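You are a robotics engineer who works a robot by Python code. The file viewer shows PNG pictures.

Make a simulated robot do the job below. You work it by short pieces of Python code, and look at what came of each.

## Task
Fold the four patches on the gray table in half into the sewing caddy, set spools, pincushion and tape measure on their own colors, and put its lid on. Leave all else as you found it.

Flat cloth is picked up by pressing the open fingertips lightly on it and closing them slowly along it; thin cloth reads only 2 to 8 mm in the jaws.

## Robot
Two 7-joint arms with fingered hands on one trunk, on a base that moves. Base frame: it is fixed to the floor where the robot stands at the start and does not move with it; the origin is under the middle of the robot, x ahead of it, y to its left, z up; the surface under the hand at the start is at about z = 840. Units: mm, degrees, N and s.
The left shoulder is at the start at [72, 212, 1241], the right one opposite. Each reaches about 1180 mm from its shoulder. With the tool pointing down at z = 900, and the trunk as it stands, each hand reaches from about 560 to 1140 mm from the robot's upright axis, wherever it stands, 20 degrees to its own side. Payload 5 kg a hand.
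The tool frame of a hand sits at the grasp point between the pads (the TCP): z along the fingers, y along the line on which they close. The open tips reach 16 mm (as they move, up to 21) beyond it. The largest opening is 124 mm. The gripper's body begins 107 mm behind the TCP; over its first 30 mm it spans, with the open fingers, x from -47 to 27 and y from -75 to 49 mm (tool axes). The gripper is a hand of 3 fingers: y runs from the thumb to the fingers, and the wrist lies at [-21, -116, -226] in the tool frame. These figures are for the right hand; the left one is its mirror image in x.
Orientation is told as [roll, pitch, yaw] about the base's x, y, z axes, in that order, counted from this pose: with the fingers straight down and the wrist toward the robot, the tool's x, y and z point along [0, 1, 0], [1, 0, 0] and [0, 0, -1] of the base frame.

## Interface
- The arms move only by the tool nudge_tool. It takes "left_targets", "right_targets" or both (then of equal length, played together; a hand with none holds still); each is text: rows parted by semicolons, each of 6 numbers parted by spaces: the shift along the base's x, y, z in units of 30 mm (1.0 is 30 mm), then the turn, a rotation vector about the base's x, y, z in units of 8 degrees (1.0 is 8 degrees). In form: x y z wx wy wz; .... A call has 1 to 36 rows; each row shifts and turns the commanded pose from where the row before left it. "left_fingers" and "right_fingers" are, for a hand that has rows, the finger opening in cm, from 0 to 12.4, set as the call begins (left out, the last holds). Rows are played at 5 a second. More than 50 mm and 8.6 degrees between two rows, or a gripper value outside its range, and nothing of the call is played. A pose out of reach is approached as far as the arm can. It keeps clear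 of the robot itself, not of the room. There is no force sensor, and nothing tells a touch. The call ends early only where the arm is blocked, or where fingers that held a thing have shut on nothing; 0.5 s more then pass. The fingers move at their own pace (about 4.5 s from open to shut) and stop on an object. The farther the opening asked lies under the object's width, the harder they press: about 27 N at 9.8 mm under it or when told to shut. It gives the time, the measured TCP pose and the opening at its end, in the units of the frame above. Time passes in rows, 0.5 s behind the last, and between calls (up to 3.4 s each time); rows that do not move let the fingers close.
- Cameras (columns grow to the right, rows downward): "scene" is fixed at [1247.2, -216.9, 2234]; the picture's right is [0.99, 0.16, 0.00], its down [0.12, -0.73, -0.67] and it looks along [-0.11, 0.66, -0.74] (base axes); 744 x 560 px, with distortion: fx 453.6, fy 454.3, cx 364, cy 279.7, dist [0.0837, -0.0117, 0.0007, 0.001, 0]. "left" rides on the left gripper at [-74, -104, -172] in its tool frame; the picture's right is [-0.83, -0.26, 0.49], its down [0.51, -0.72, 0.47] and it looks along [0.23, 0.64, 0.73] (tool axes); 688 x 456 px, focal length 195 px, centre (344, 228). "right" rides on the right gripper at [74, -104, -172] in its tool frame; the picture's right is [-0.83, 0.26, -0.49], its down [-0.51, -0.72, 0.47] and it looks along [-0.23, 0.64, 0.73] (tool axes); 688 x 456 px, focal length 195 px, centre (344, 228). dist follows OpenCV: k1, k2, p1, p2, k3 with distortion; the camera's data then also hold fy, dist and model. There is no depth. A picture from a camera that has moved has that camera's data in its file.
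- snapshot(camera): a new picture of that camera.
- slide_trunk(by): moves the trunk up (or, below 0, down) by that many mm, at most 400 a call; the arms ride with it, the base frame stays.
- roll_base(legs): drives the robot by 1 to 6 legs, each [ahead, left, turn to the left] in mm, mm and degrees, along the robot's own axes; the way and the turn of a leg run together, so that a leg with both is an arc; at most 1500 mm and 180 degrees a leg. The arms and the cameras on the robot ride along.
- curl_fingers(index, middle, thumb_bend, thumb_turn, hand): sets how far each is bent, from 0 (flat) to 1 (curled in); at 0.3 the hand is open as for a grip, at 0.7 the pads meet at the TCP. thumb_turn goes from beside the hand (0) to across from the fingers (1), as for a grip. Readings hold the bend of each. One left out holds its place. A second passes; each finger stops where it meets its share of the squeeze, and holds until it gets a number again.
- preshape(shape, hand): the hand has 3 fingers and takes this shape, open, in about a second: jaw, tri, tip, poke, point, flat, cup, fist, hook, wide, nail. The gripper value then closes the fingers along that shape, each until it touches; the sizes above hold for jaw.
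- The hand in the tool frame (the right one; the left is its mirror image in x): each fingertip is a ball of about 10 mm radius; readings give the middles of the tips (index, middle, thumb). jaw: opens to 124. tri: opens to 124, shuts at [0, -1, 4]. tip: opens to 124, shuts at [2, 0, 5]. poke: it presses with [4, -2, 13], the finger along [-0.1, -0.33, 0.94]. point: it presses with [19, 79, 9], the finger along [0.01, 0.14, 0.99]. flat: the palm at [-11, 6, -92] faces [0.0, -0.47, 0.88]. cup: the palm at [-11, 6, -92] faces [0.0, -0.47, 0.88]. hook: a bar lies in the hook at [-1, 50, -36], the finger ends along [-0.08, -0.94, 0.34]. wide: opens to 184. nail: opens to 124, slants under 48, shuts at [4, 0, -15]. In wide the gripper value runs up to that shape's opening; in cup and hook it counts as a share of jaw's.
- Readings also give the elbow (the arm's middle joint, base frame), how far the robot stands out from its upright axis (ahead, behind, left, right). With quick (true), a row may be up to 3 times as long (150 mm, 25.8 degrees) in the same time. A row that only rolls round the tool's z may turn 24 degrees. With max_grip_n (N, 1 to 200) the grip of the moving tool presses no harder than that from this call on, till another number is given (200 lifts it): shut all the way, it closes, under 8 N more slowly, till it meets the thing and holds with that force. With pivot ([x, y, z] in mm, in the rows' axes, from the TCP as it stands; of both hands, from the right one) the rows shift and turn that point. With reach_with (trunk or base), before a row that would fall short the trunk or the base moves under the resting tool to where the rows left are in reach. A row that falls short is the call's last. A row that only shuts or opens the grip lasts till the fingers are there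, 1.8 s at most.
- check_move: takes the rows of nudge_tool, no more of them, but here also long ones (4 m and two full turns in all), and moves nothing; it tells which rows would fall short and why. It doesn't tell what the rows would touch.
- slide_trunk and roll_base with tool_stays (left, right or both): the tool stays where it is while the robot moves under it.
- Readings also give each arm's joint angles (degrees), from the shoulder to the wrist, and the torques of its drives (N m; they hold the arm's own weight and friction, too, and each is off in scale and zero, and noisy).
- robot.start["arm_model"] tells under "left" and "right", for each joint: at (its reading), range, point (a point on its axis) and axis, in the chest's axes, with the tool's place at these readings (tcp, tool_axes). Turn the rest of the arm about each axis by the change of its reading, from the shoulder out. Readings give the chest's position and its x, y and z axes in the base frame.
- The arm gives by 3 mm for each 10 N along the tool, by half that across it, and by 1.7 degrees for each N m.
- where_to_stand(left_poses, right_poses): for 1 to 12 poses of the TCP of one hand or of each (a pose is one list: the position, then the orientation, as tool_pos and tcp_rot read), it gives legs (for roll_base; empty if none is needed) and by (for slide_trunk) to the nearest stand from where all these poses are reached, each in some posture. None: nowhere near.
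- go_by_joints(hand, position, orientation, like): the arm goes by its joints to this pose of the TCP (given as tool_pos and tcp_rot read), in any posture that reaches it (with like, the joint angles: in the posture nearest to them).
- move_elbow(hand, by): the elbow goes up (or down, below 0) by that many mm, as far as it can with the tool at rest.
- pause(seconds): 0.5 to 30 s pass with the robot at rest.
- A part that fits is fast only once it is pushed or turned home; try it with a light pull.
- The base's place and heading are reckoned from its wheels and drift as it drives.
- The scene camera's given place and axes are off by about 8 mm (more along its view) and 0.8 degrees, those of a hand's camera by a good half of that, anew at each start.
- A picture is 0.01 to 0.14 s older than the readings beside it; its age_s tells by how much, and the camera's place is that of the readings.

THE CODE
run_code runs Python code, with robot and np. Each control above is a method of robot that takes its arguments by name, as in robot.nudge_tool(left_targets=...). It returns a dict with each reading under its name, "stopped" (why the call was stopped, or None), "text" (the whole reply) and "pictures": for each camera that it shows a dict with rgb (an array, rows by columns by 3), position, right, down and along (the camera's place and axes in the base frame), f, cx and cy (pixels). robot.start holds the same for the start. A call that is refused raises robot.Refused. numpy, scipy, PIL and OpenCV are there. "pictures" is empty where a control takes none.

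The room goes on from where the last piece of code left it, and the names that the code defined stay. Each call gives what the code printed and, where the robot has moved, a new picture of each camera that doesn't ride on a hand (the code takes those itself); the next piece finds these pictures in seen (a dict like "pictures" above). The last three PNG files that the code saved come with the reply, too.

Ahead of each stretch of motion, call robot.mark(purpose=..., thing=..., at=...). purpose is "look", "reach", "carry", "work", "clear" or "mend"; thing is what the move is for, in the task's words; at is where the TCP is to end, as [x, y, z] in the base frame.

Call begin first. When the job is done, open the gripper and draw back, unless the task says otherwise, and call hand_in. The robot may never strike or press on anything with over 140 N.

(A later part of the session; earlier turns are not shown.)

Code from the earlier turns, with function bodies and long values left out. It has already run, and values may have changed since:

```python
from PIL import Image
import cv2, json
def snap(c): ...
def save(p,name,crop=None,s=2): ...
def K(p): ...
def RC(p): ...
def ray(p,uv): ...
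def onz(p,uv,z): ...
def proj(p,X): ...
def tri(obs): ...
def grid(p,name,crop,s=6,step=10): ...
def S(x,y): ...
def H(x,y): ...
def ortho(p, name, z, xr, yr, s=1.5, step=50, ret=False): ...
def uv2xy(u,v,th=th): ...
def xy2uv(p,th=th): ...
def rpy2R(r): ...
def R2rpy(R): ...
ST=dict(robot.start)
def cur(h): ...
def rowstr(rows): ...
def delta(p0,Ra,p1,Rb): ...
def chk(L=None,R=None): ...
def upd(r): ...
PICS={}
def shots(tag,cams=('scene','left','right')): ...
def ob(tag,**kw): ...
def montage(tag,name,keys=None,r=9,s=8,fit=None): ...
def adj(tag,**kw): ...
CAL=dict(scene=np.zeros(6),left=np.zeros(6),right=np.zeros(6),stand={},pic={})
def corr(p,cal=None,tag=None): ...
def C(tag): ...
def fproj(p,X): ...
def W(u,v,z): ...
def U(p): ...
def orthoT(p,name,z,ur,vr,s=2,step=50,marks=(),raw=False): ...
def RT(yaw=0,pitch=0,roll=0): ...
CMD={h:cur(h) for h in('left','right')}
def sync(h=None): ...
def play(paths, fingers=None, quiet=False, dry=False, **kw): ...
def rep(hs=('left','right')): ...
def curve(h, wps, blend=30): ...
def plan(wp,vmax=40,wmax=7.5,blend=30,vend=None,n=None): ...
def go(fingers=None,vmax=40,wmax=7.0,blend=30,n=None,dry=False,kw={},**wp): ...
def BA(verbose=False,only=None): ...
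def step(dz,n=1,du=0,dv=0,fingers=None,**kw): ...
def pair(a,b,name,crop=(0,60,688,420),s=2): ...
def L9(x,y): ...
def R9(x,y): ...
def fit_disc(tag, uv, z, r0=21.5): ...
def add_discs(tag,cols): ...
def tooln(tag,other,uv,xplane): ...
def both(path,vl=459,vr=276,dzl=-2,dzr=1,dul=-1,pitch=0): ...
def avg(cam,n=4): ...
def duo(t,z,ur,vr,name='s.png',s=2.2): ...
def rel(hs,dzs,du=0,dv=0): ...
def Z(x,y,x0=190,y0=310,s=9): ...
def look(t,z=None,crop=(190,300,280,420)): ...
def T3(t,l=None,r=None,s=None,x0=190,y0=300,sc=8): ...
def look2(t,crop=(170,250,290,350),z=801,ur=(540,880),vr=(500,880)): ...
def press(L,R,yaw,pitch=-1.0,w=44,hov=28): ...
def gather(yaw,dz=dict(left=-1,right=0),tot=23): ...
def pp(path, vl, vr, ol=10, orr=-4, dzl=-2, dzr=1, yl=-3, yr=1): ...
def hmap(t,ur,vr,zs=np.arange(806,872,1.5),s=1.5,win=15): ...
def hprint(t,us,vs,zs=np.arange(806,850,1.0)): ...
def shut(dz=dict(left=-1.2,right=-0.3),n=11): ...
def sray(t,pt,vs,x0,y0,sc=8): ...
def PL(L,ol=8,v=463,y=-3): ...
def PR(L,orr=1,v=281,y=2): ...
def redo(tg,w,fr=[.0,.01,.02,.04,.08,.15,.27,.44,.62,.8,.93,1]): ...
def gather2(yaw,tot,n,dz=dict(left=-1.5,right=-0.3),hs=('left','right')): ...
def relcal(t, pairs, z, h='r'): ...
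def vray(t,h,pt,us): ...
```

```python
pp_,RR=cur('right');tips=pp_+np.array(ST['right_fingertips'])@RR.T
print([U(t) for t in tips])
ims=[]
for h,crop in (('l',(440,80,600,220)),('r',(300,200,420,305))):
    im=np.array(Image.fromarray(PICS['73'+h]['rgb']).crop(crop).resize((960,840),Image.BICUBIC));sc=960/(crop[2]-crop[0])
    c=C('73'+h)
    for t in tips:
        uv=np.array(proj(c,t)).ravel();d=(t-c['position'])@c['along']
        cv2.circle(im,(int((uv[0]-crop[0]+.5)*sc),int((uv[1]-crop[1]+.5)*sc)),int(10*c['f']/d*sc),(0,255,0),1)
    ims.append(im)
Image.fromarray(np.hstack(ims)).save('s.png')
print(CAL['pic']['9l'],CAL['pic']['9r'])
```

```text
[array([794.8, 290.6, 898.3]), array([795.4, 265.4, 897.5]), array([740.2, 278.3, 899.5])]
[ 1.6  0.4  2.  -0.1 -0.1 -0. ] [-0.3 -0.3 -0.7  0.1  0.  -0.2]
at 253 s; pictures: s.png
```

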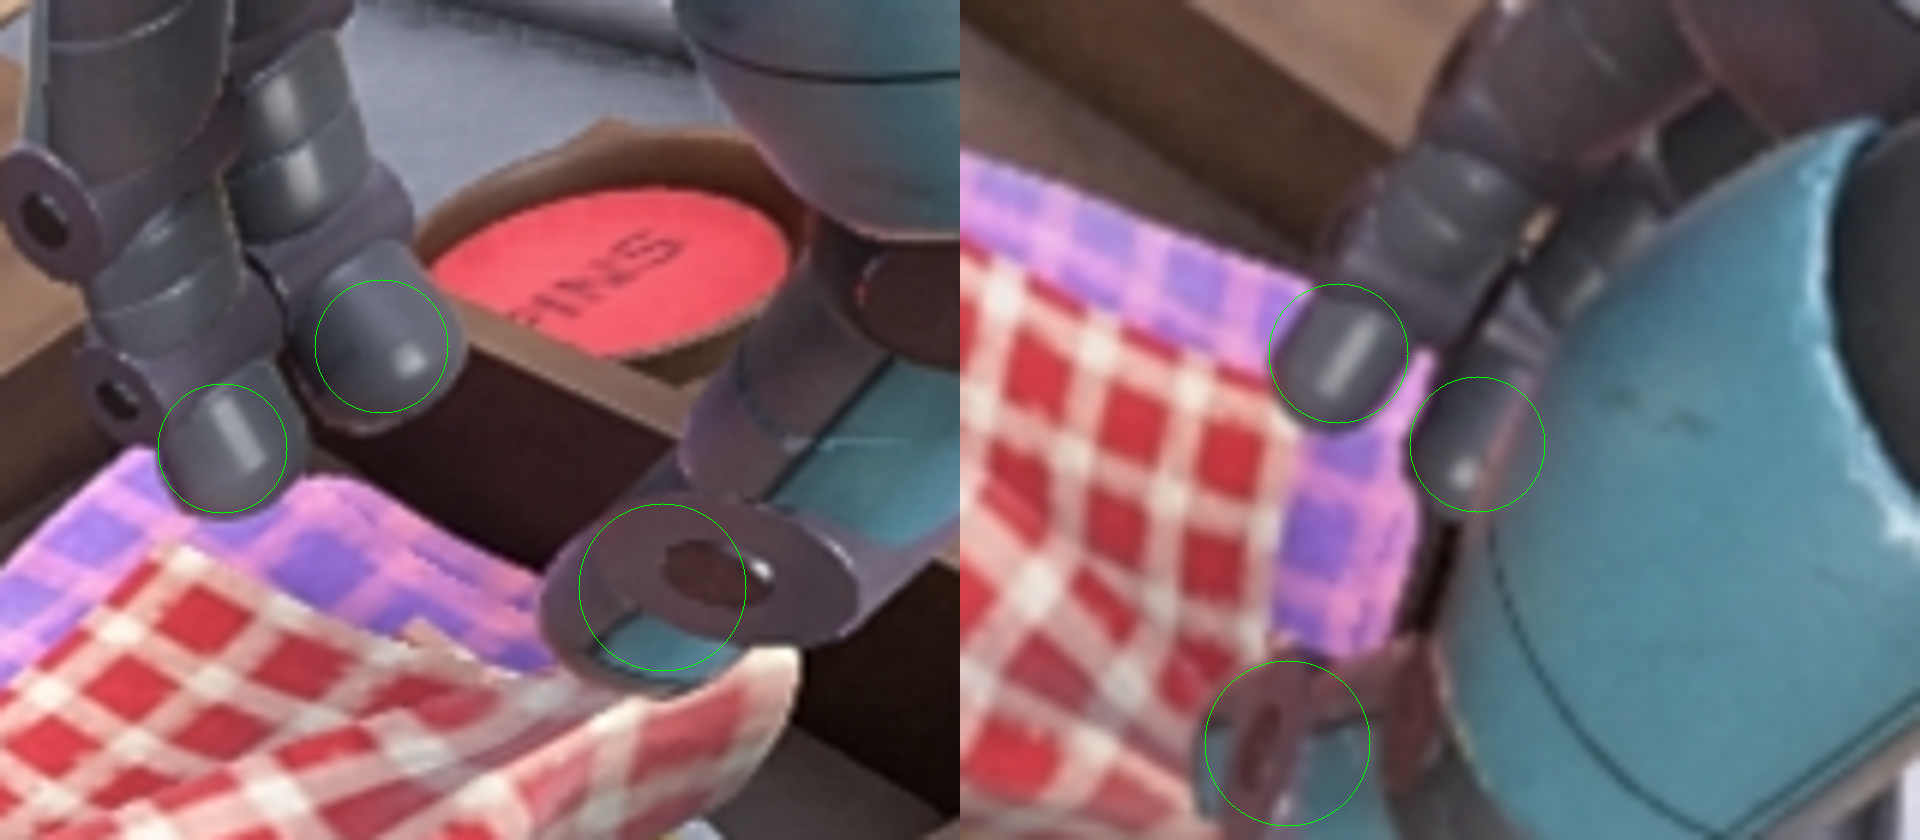

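```python
robot.mark(purpose='mend',thing='red patch',at=W(771,289,856.5).tolist())
go(right=[(W(773,289,880),RT(0,12)),(W(771,289,856.5),RT(0,12))],vmax=12,wmax=4,blend=8)
look('74');
save(avg('right',3),'s.png',(260,200,400,340),8)
```

```text
right t 254.9 uvz [771.3 290.1 856. ] err [ 0.3  1.1 -0.5] rot [-0.2 -0.  -0.1] w 29.7 tips [[9.2, 27.3, 4.7], [-16.0, 26.6, 5.3], [-0.2, -27.9, 3.6]] tipz [845.7 845.3 858.3] 
   tq [36.09, 8.53, 17.66, 1.77, -0.6, 0.9, -0.01] q [95.8, 59.5, -77.5, 93.3, 63.8, -64.2, 37.6]
at 255 s; pictures: scene, l.png, r.png, s.png
```

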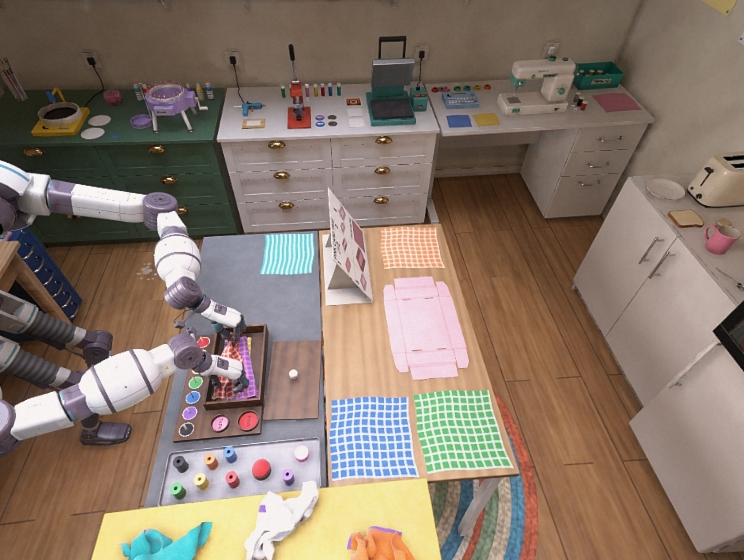

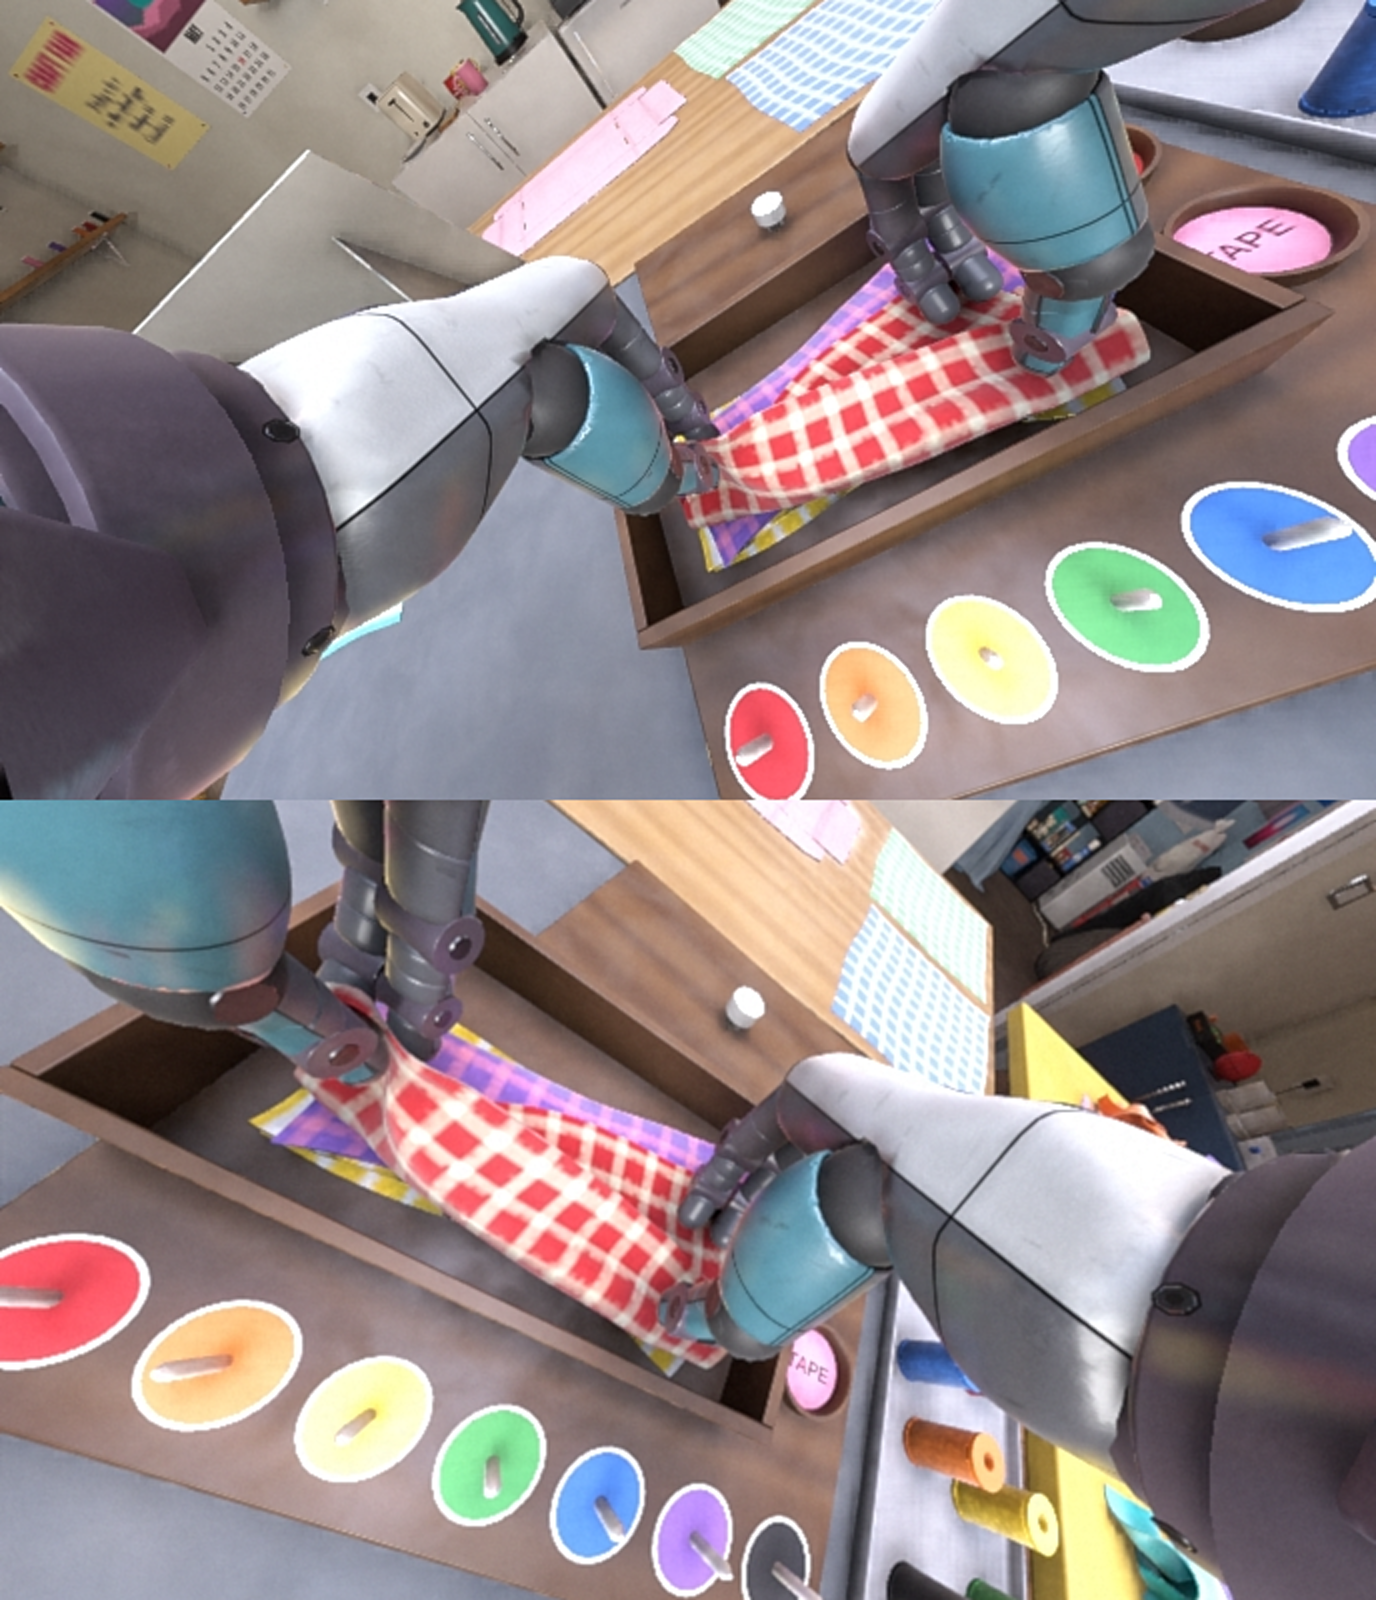

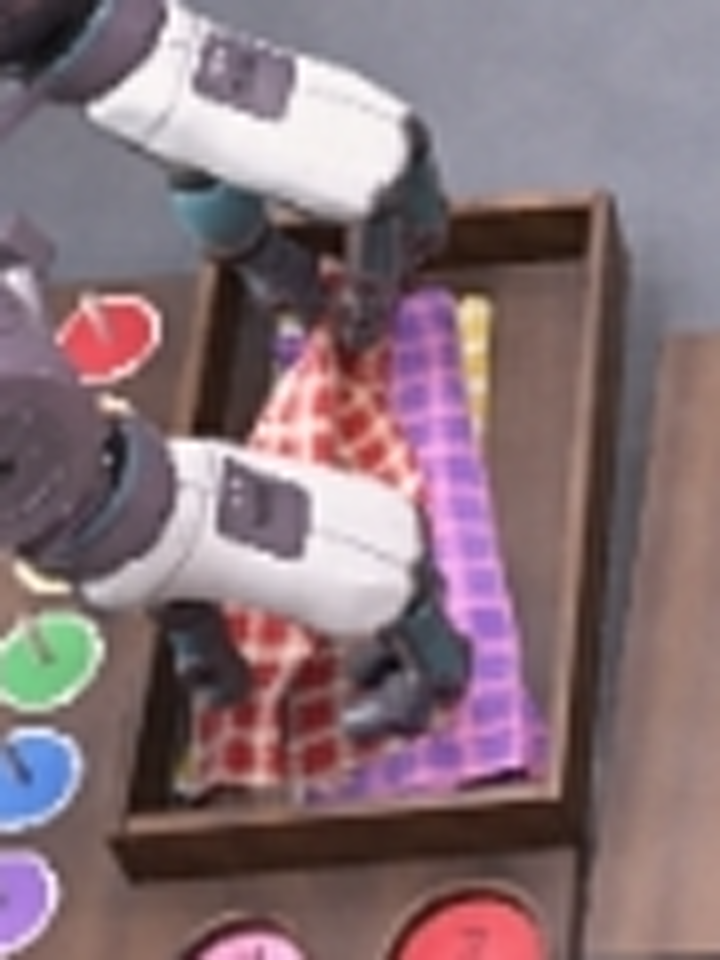

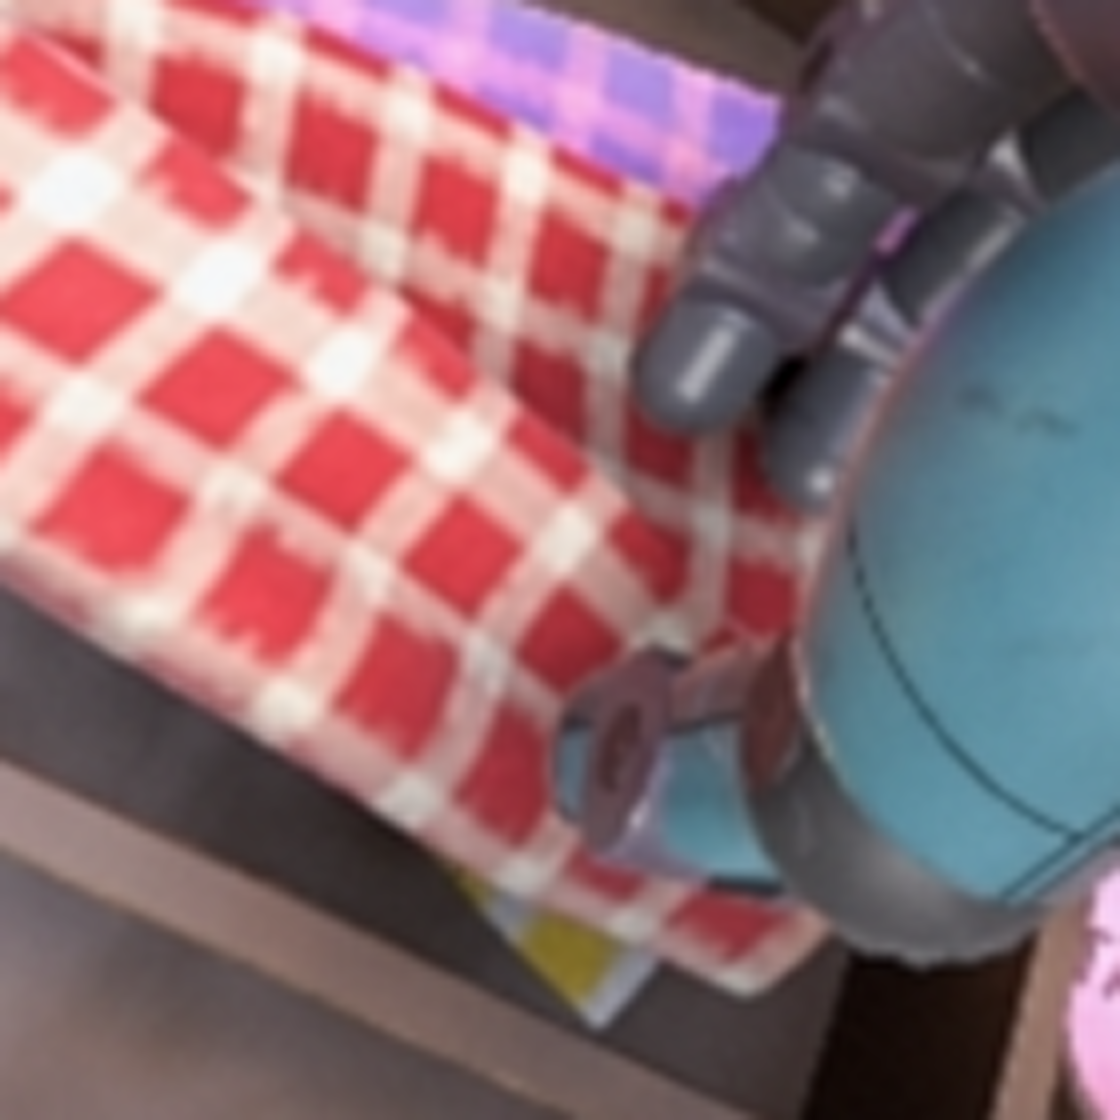

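```python
hprint('74',[732,740,748,756,764,772,780,790,800,810],[360,340,325,315,305,295,285],np.arange(822,875,1.0))
a=orthoT(C('74l'),None,845,(715,850),(220,340),6,step=20);b=orthoT(C('74r'),None,845,(715,850),(220,340),6,step=20)
Image.fromarray(np.hstack([a,b])).save('s.png')
save(avg('left',4),'l.png',(440,150,600,260),9)
```

```text
360  340  325  315  305  295  285
 732:  859  857  855  853  850  846  832
 740:  862  858  856  853  851  829    .
 748:  861  856  853  852  850  848    .
 756:  861  855  856  854  852  846    .
 764:  864  858  857  857  855  851    .
 772:  864  858  854  853  850  842  844
 780:    .  853  853  842  874  846  836
 790:  849  845  840  837  835  855  863
 800:  845  844  842  838  838  860  854
 810:  850  848  844  844  836  874  874
at 255 s; pictures: s.png, l.png
```

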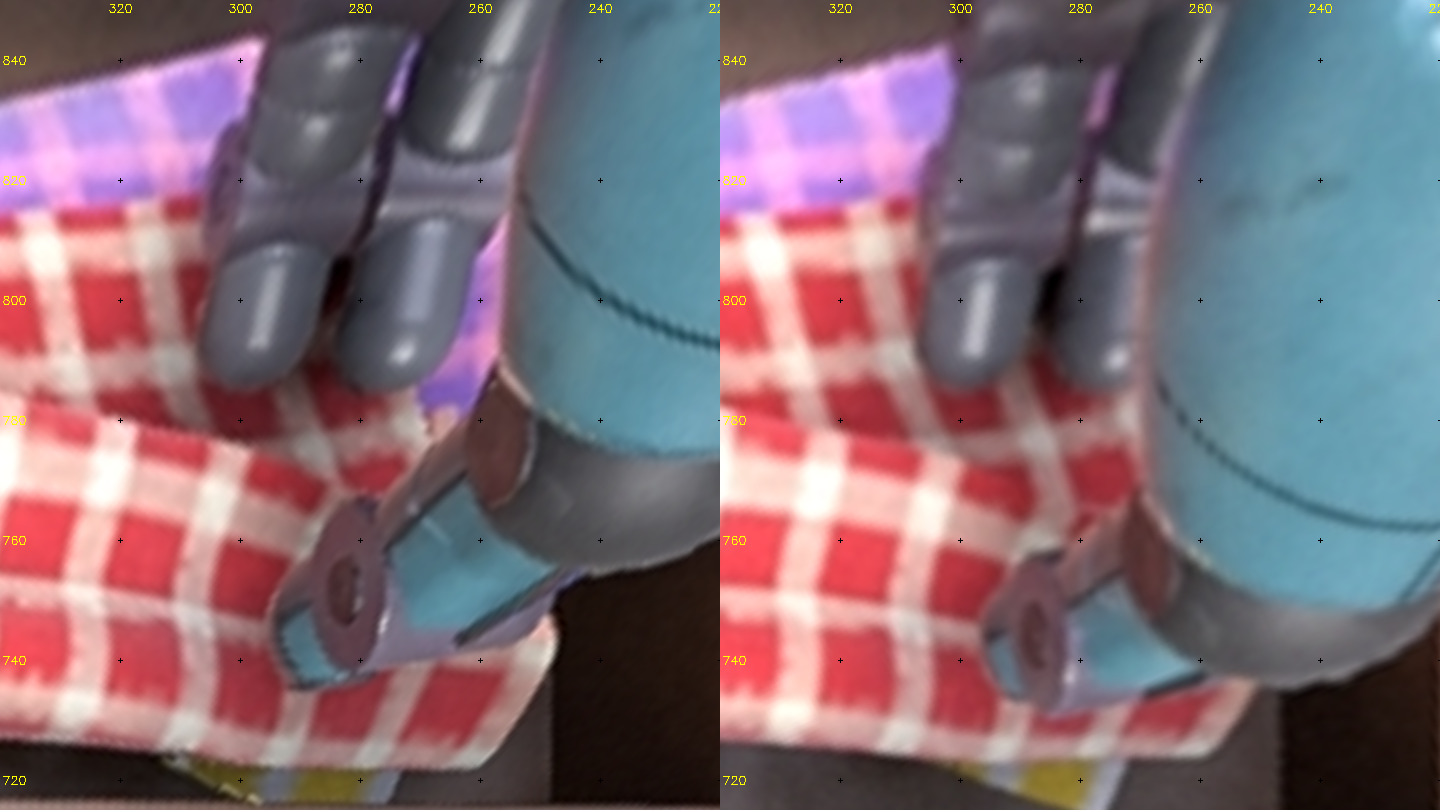

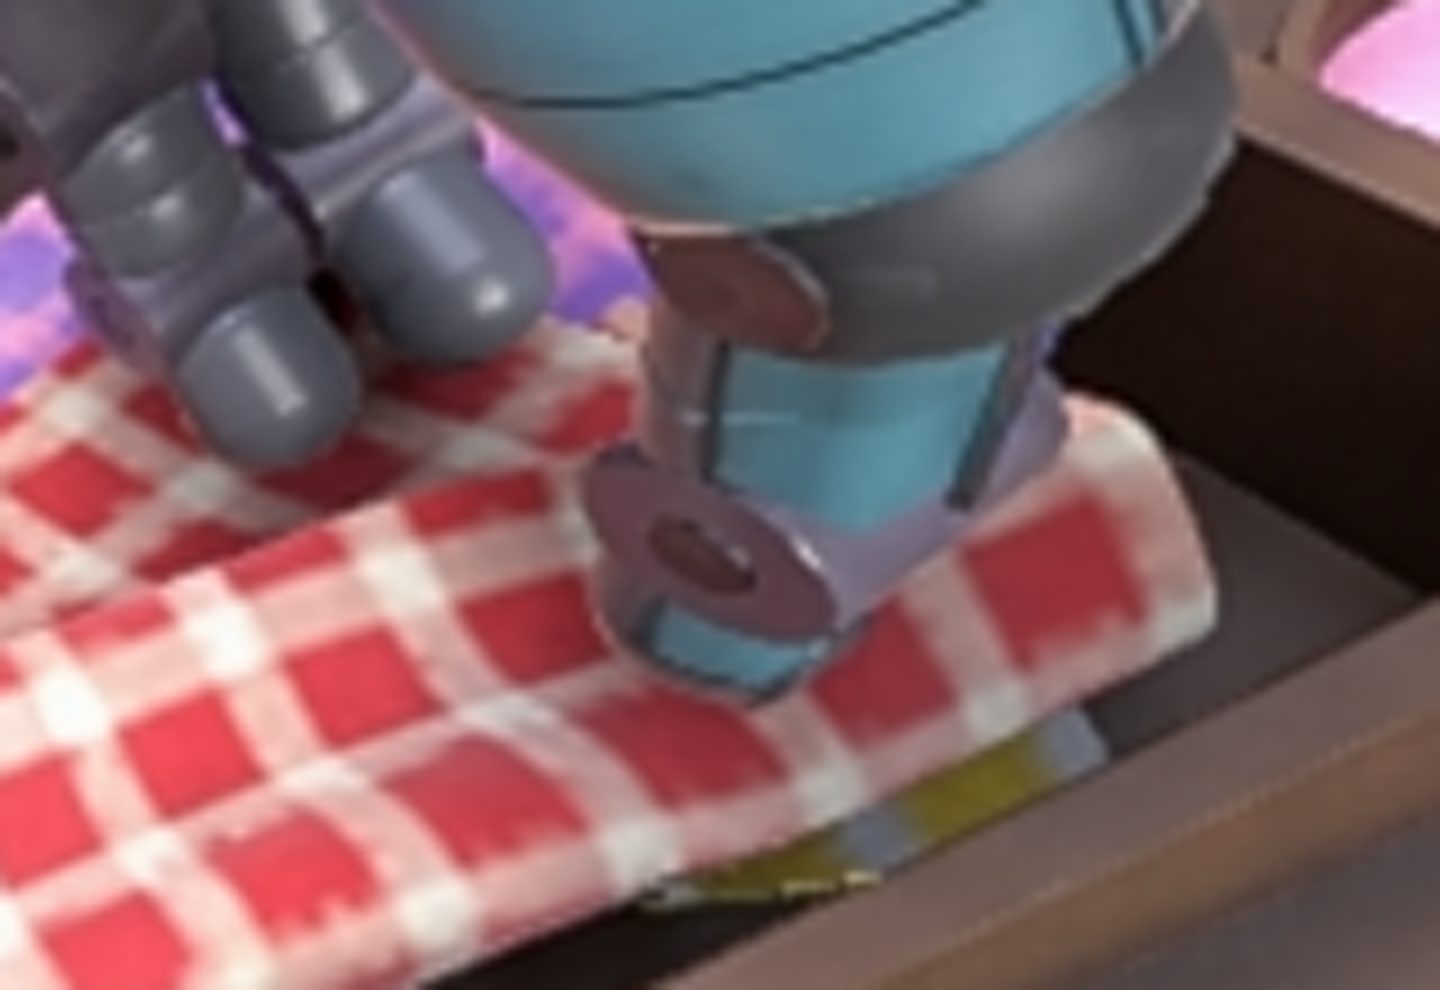

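```python
robot.mark(purpose='mend',thing='red patch',at=W(762,289,852.5).tolist())
q0=U(CMD['right'][0]);Rq=CMD['right'][1]
f=[.14,.28,.42,.56,.7,.84,.95,1,1.01,1.02]
play({'right':[(W(q0[0]-9*a,q0[1],q0[2]-4*min(1,a*1.3)),Rq) for a in f]},{'right':0})
look('75');
save(avg('left',4),'s.png',(440,150,600,260),9)
```

```text
right t 257.0 uvz [762.1 289.9 852.2] err [ 0.3  0.9 -0.3] rot [-0.2 -0.1 -0.2] w 0.0 tips [[8.8, 7.2, 6.3], [-13.0, 4.6, 6.1], [-1.9, -9.8, 4.9]] tipz [844.5 845.3 849.4] 
   tq [35.38, 8.08, 16.99, 1.54, -0.41, 0.69, -0.05] q [95.1, 60.4, -77.5, 94.7, 63.3, -64.0, 38.4]
at 257 s; pictures: scene, l.png, r.png, s.png
```

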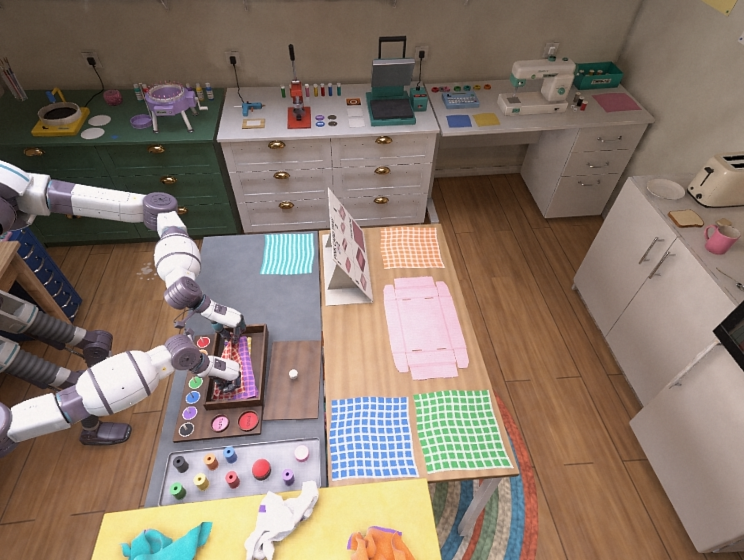

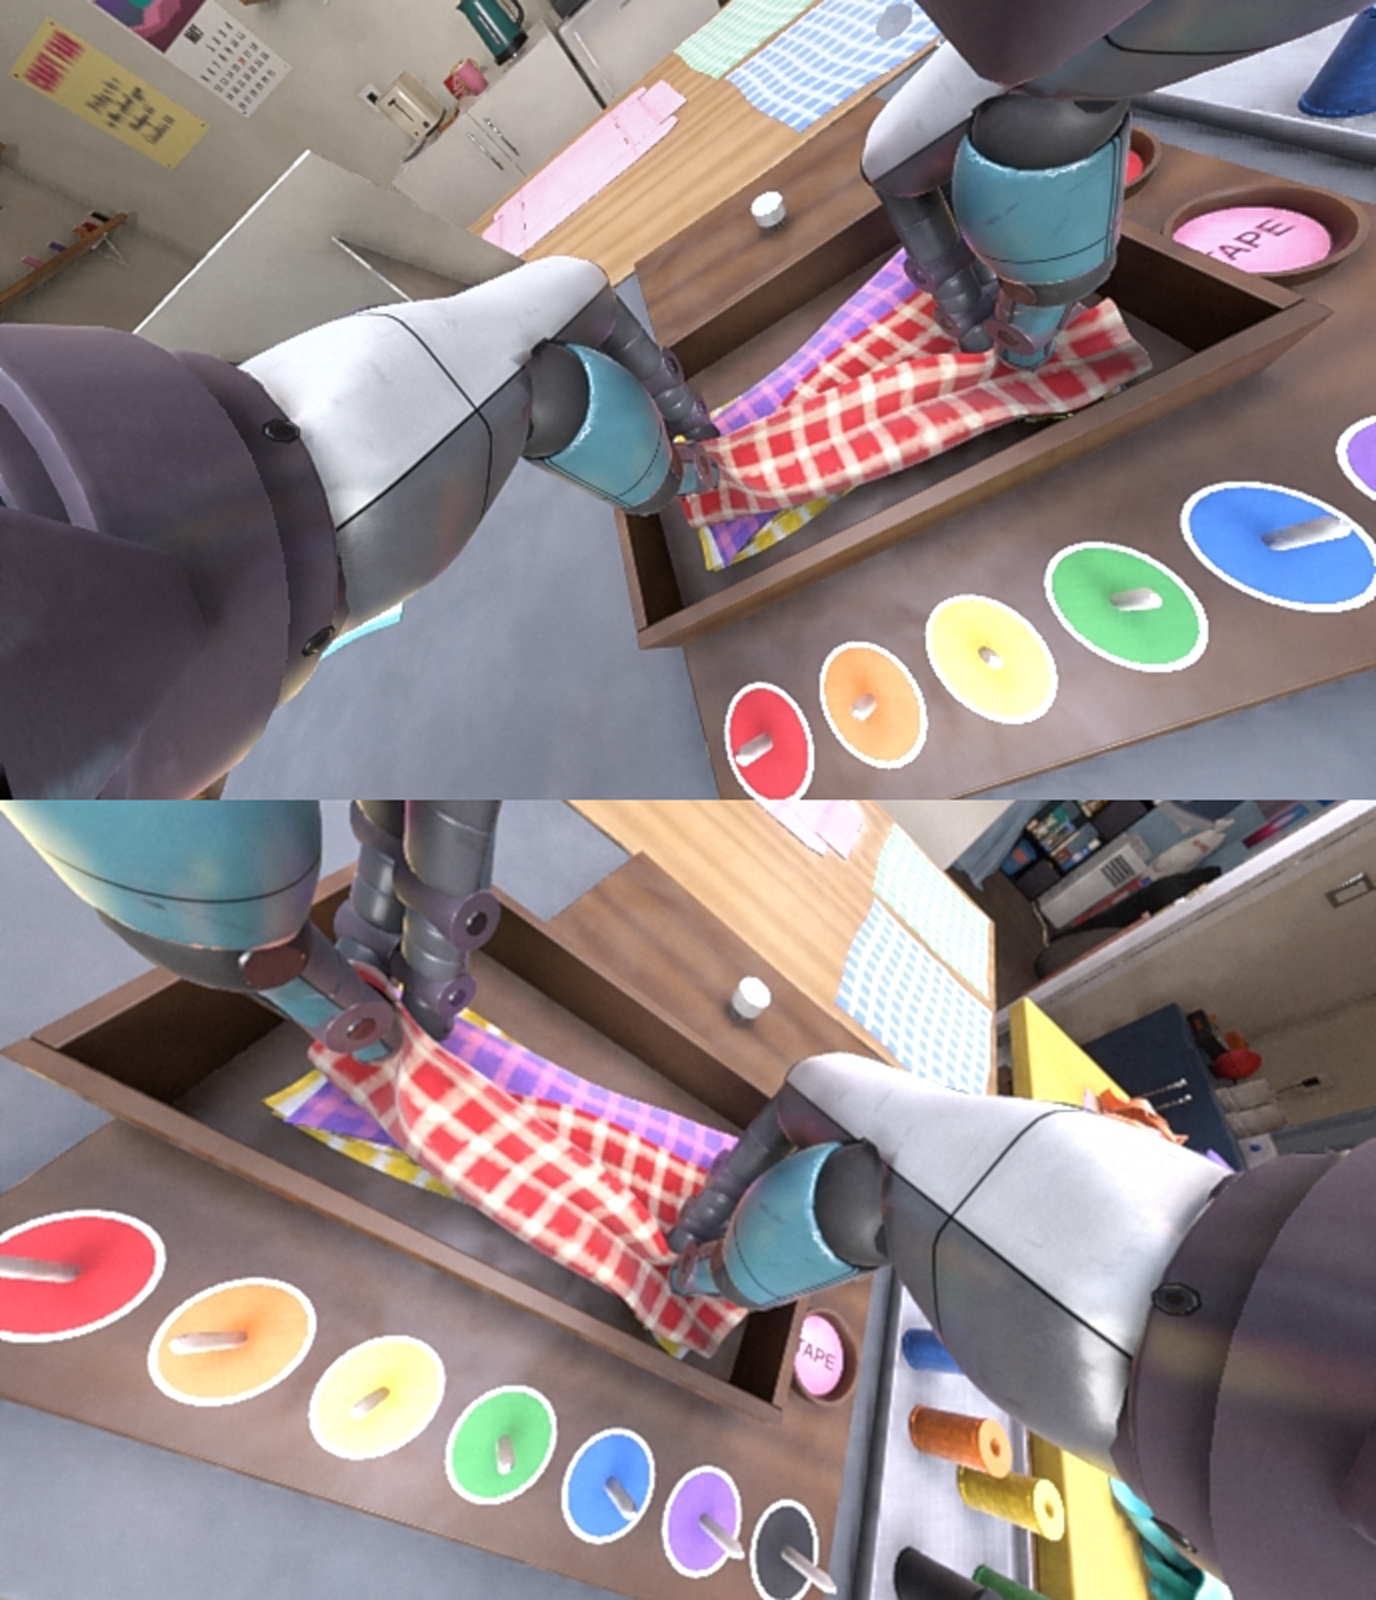

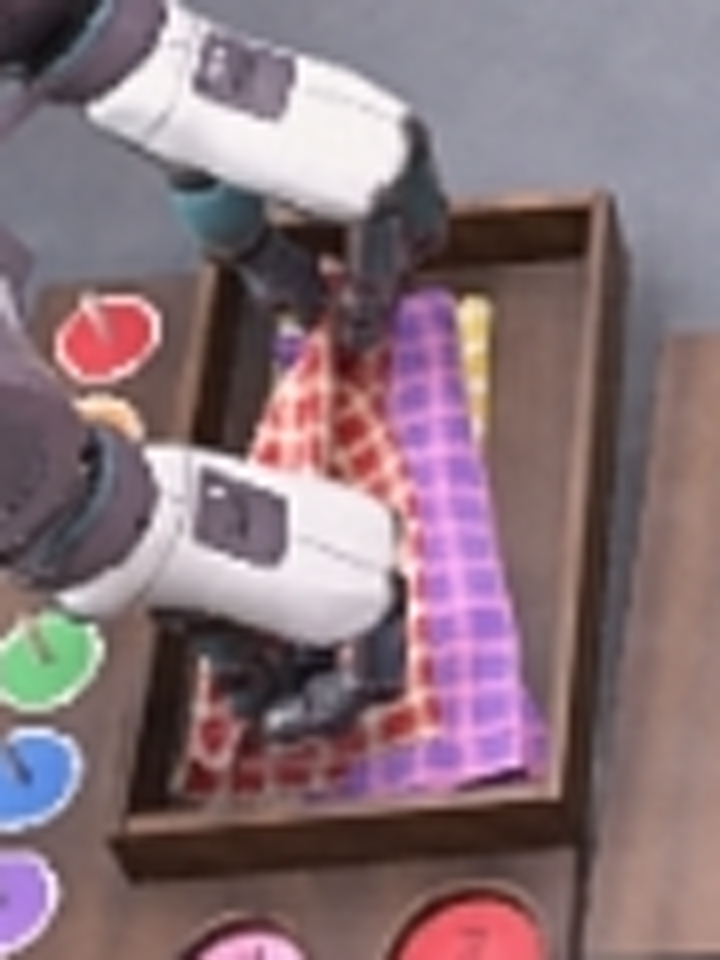

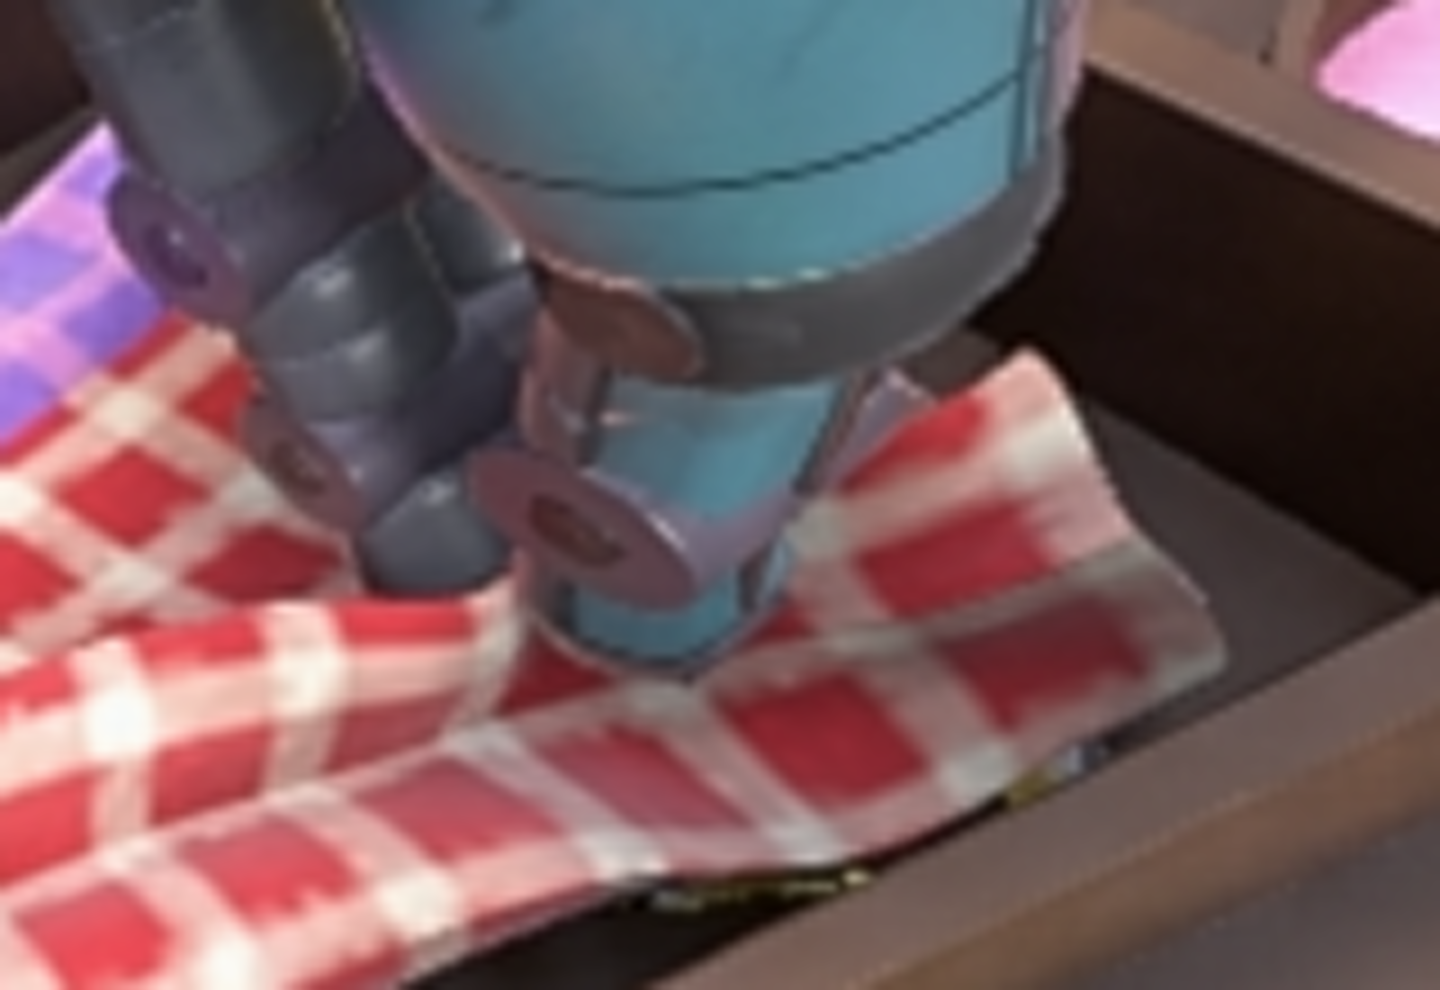

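```python
robot.mark(purpose='mend',thing='red patch',at=W(790,290,920).tolist())
go(left=[(W(779,457,885),RT(-3,0)),(W(792,460,920),RT(-3,0))],right=[(W(770,290,882),RT(1,7)),(W(789,291,921),RT(1,0))],vmax=14,wmax=4,blend=12)
look('76'); duo('76',900,(690,900),(200,540),'s.png',2.2)
```

```text
left t 258.9 uvz [792.6 459.7 920.8] err [ 0.6 -0.3  0.8] rot [ 0.   0.  -0.2] w 0.0 tips [[-10.2, 6.5, 6.5], [15.6, 0.3, 3.5], [-1.2, -11.9, 5.2]] tipz [914.3 917.3 915.6] 
   tq [47.6, -3.47, 12.63, 6.45, -0.98, 0.09, 0.16] q [102.2, 7.2, -81.6, 83.0, 39.5, -82.1, 71.8]
right t 258.9 uvz [789.  291.9 921.1] err [0.  0.9 0.1] rot [-0.   0.  -0.1] w 0.0 tips [[9.3, 5.3, 5.7], [-13.1, 3.5, 5.8], [-1.9, -9.8, 4.9]] tipz [915.4 915.3 916.2] 
   tq [34.85, 8.19, 18.11, 1.09, -0.64, 1.0, -0.09] q [97.3, 63.5, -75.4, 99.9, 57.2, -58.9, 41.8]
at 259 s; pictures: scene, l.png, r.png, s.png
```

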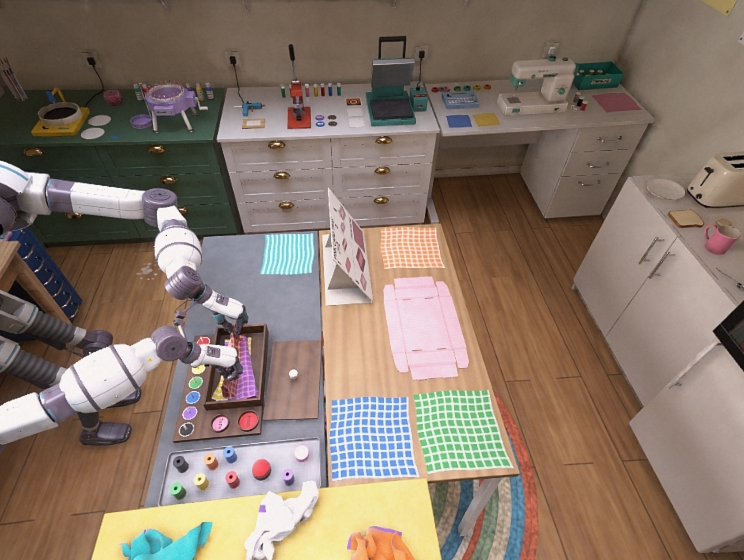

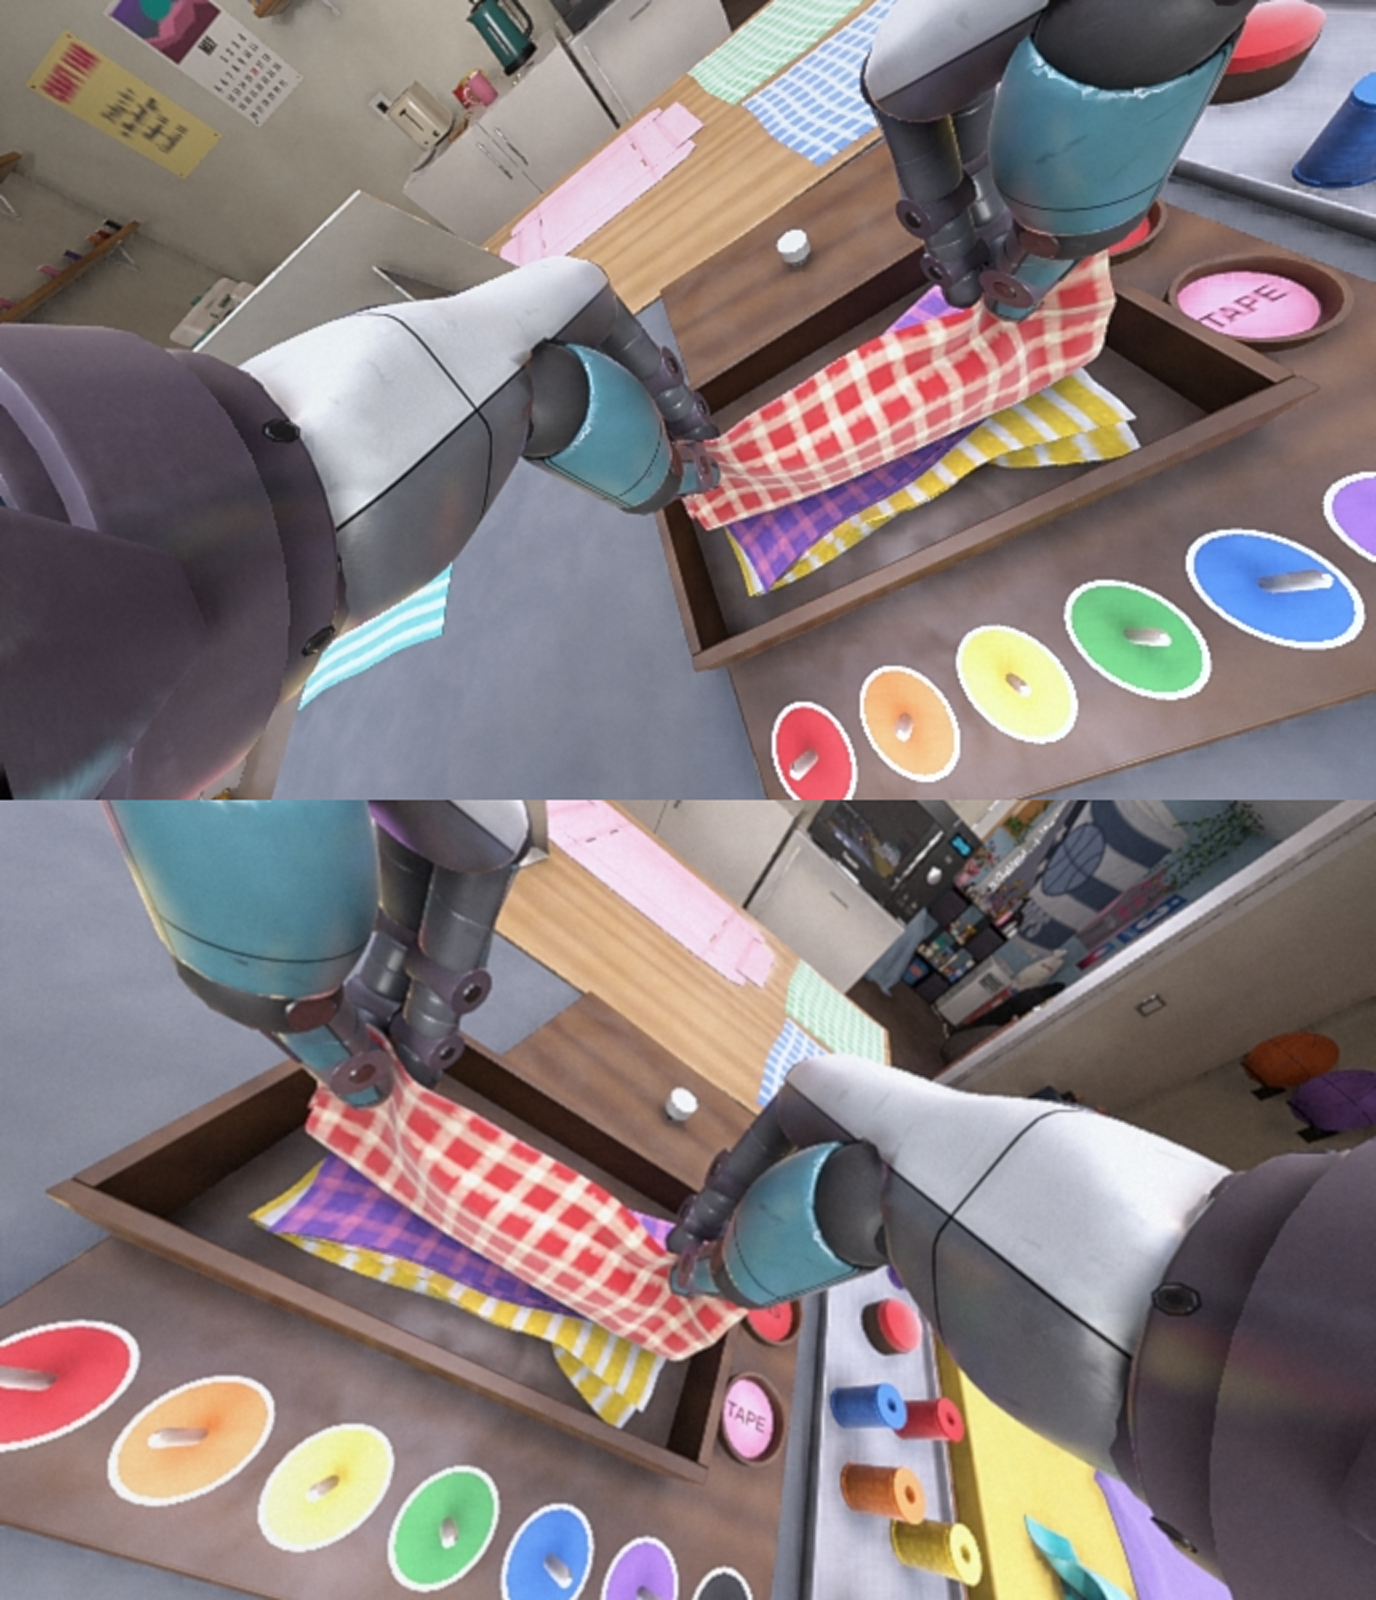

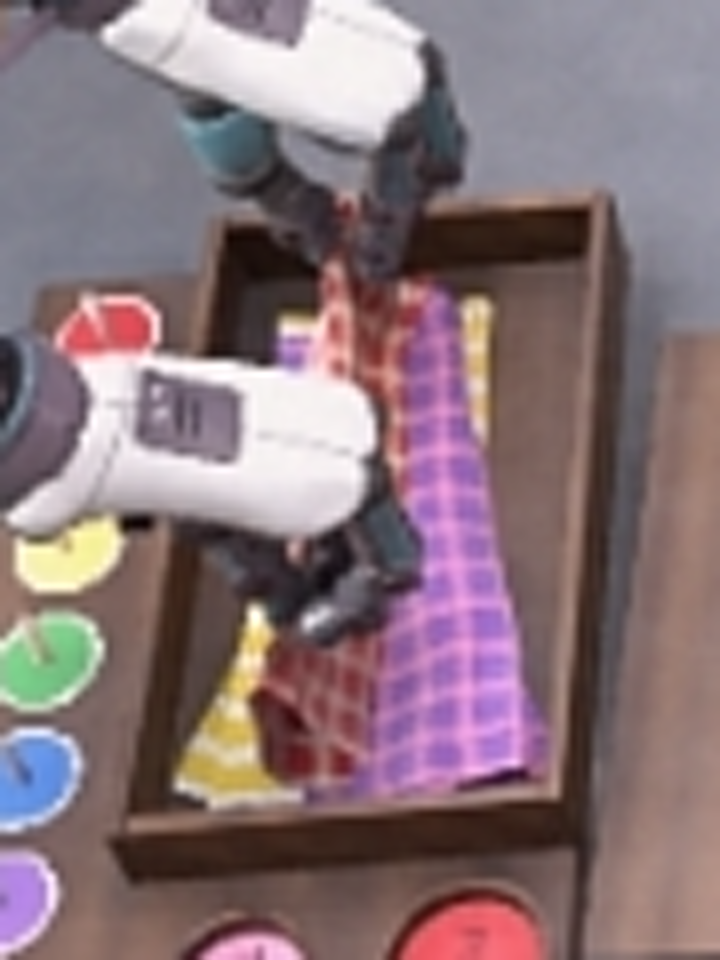

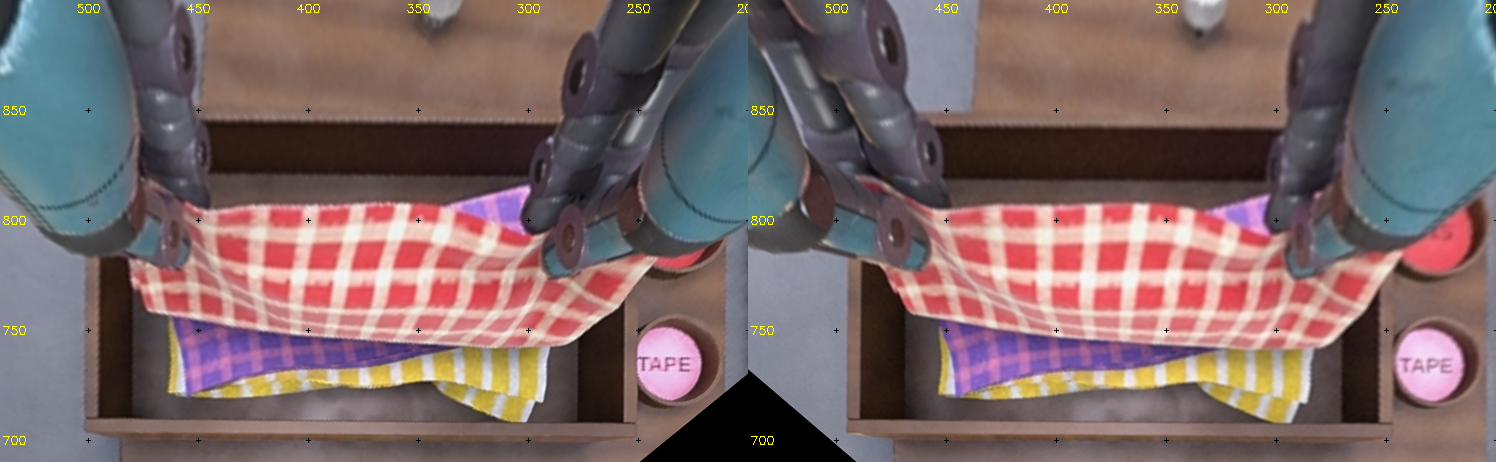

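```python
robot.mark(purpose='carry',thing='red patch',at=W(842,292,978).tolist())
go(left=[(W(806,461,968),RT(-3,0)),(W(845,462,978),RT(-3,0))],right=[(W(803,291,968),RT(1,0)),(W(842,291,978),RT(1,0))],vmax=20,wmax=4,blend=25)
look('77',crop=(200,280,290,410)); duo('77',860,(690,900),(200,540),'s.png',2.2)
```

```text
left t 260.8 uvz [845.6 460.8 978.4] err [ 0.6 -1.2  0.4] rot [ 0.1  0.  -0.2] w 0.0 tips [[-10.2, 6.5, 6.5], [15.6, 0.3, 3.5], [-1.2, -11.9, 5.2]] tipz [971.9 974.9 973.2] 
   tq [50.37, -3.42, 12.15, 5.63, -0.98, 0.18, 0.08] q [106.2, 4.7, -78.6, 74.2, 43.3, -80.7, 64.9]
right t 260.8 uvz [842.2 291.4 977.8] err [ 0.2  0.4 -0.2] rot [-0.   0.1  0. ] w 0.0 tips [[9.3, 5.3, 5.7], [-13.1, 3.5, 5.8], [-1.9, -9.8, 4.9]] tipz [972.1 972.  972.9] 
   tq [38.03, 5.5, 18.19, 1.85, -0.59, 1.2, 0.08] q [102.3, 58.3, -73.8, 91.6, 61.9, -62.6, 35.6]
at 261 s; pictures: scene, l.png, r.png, s.png
```

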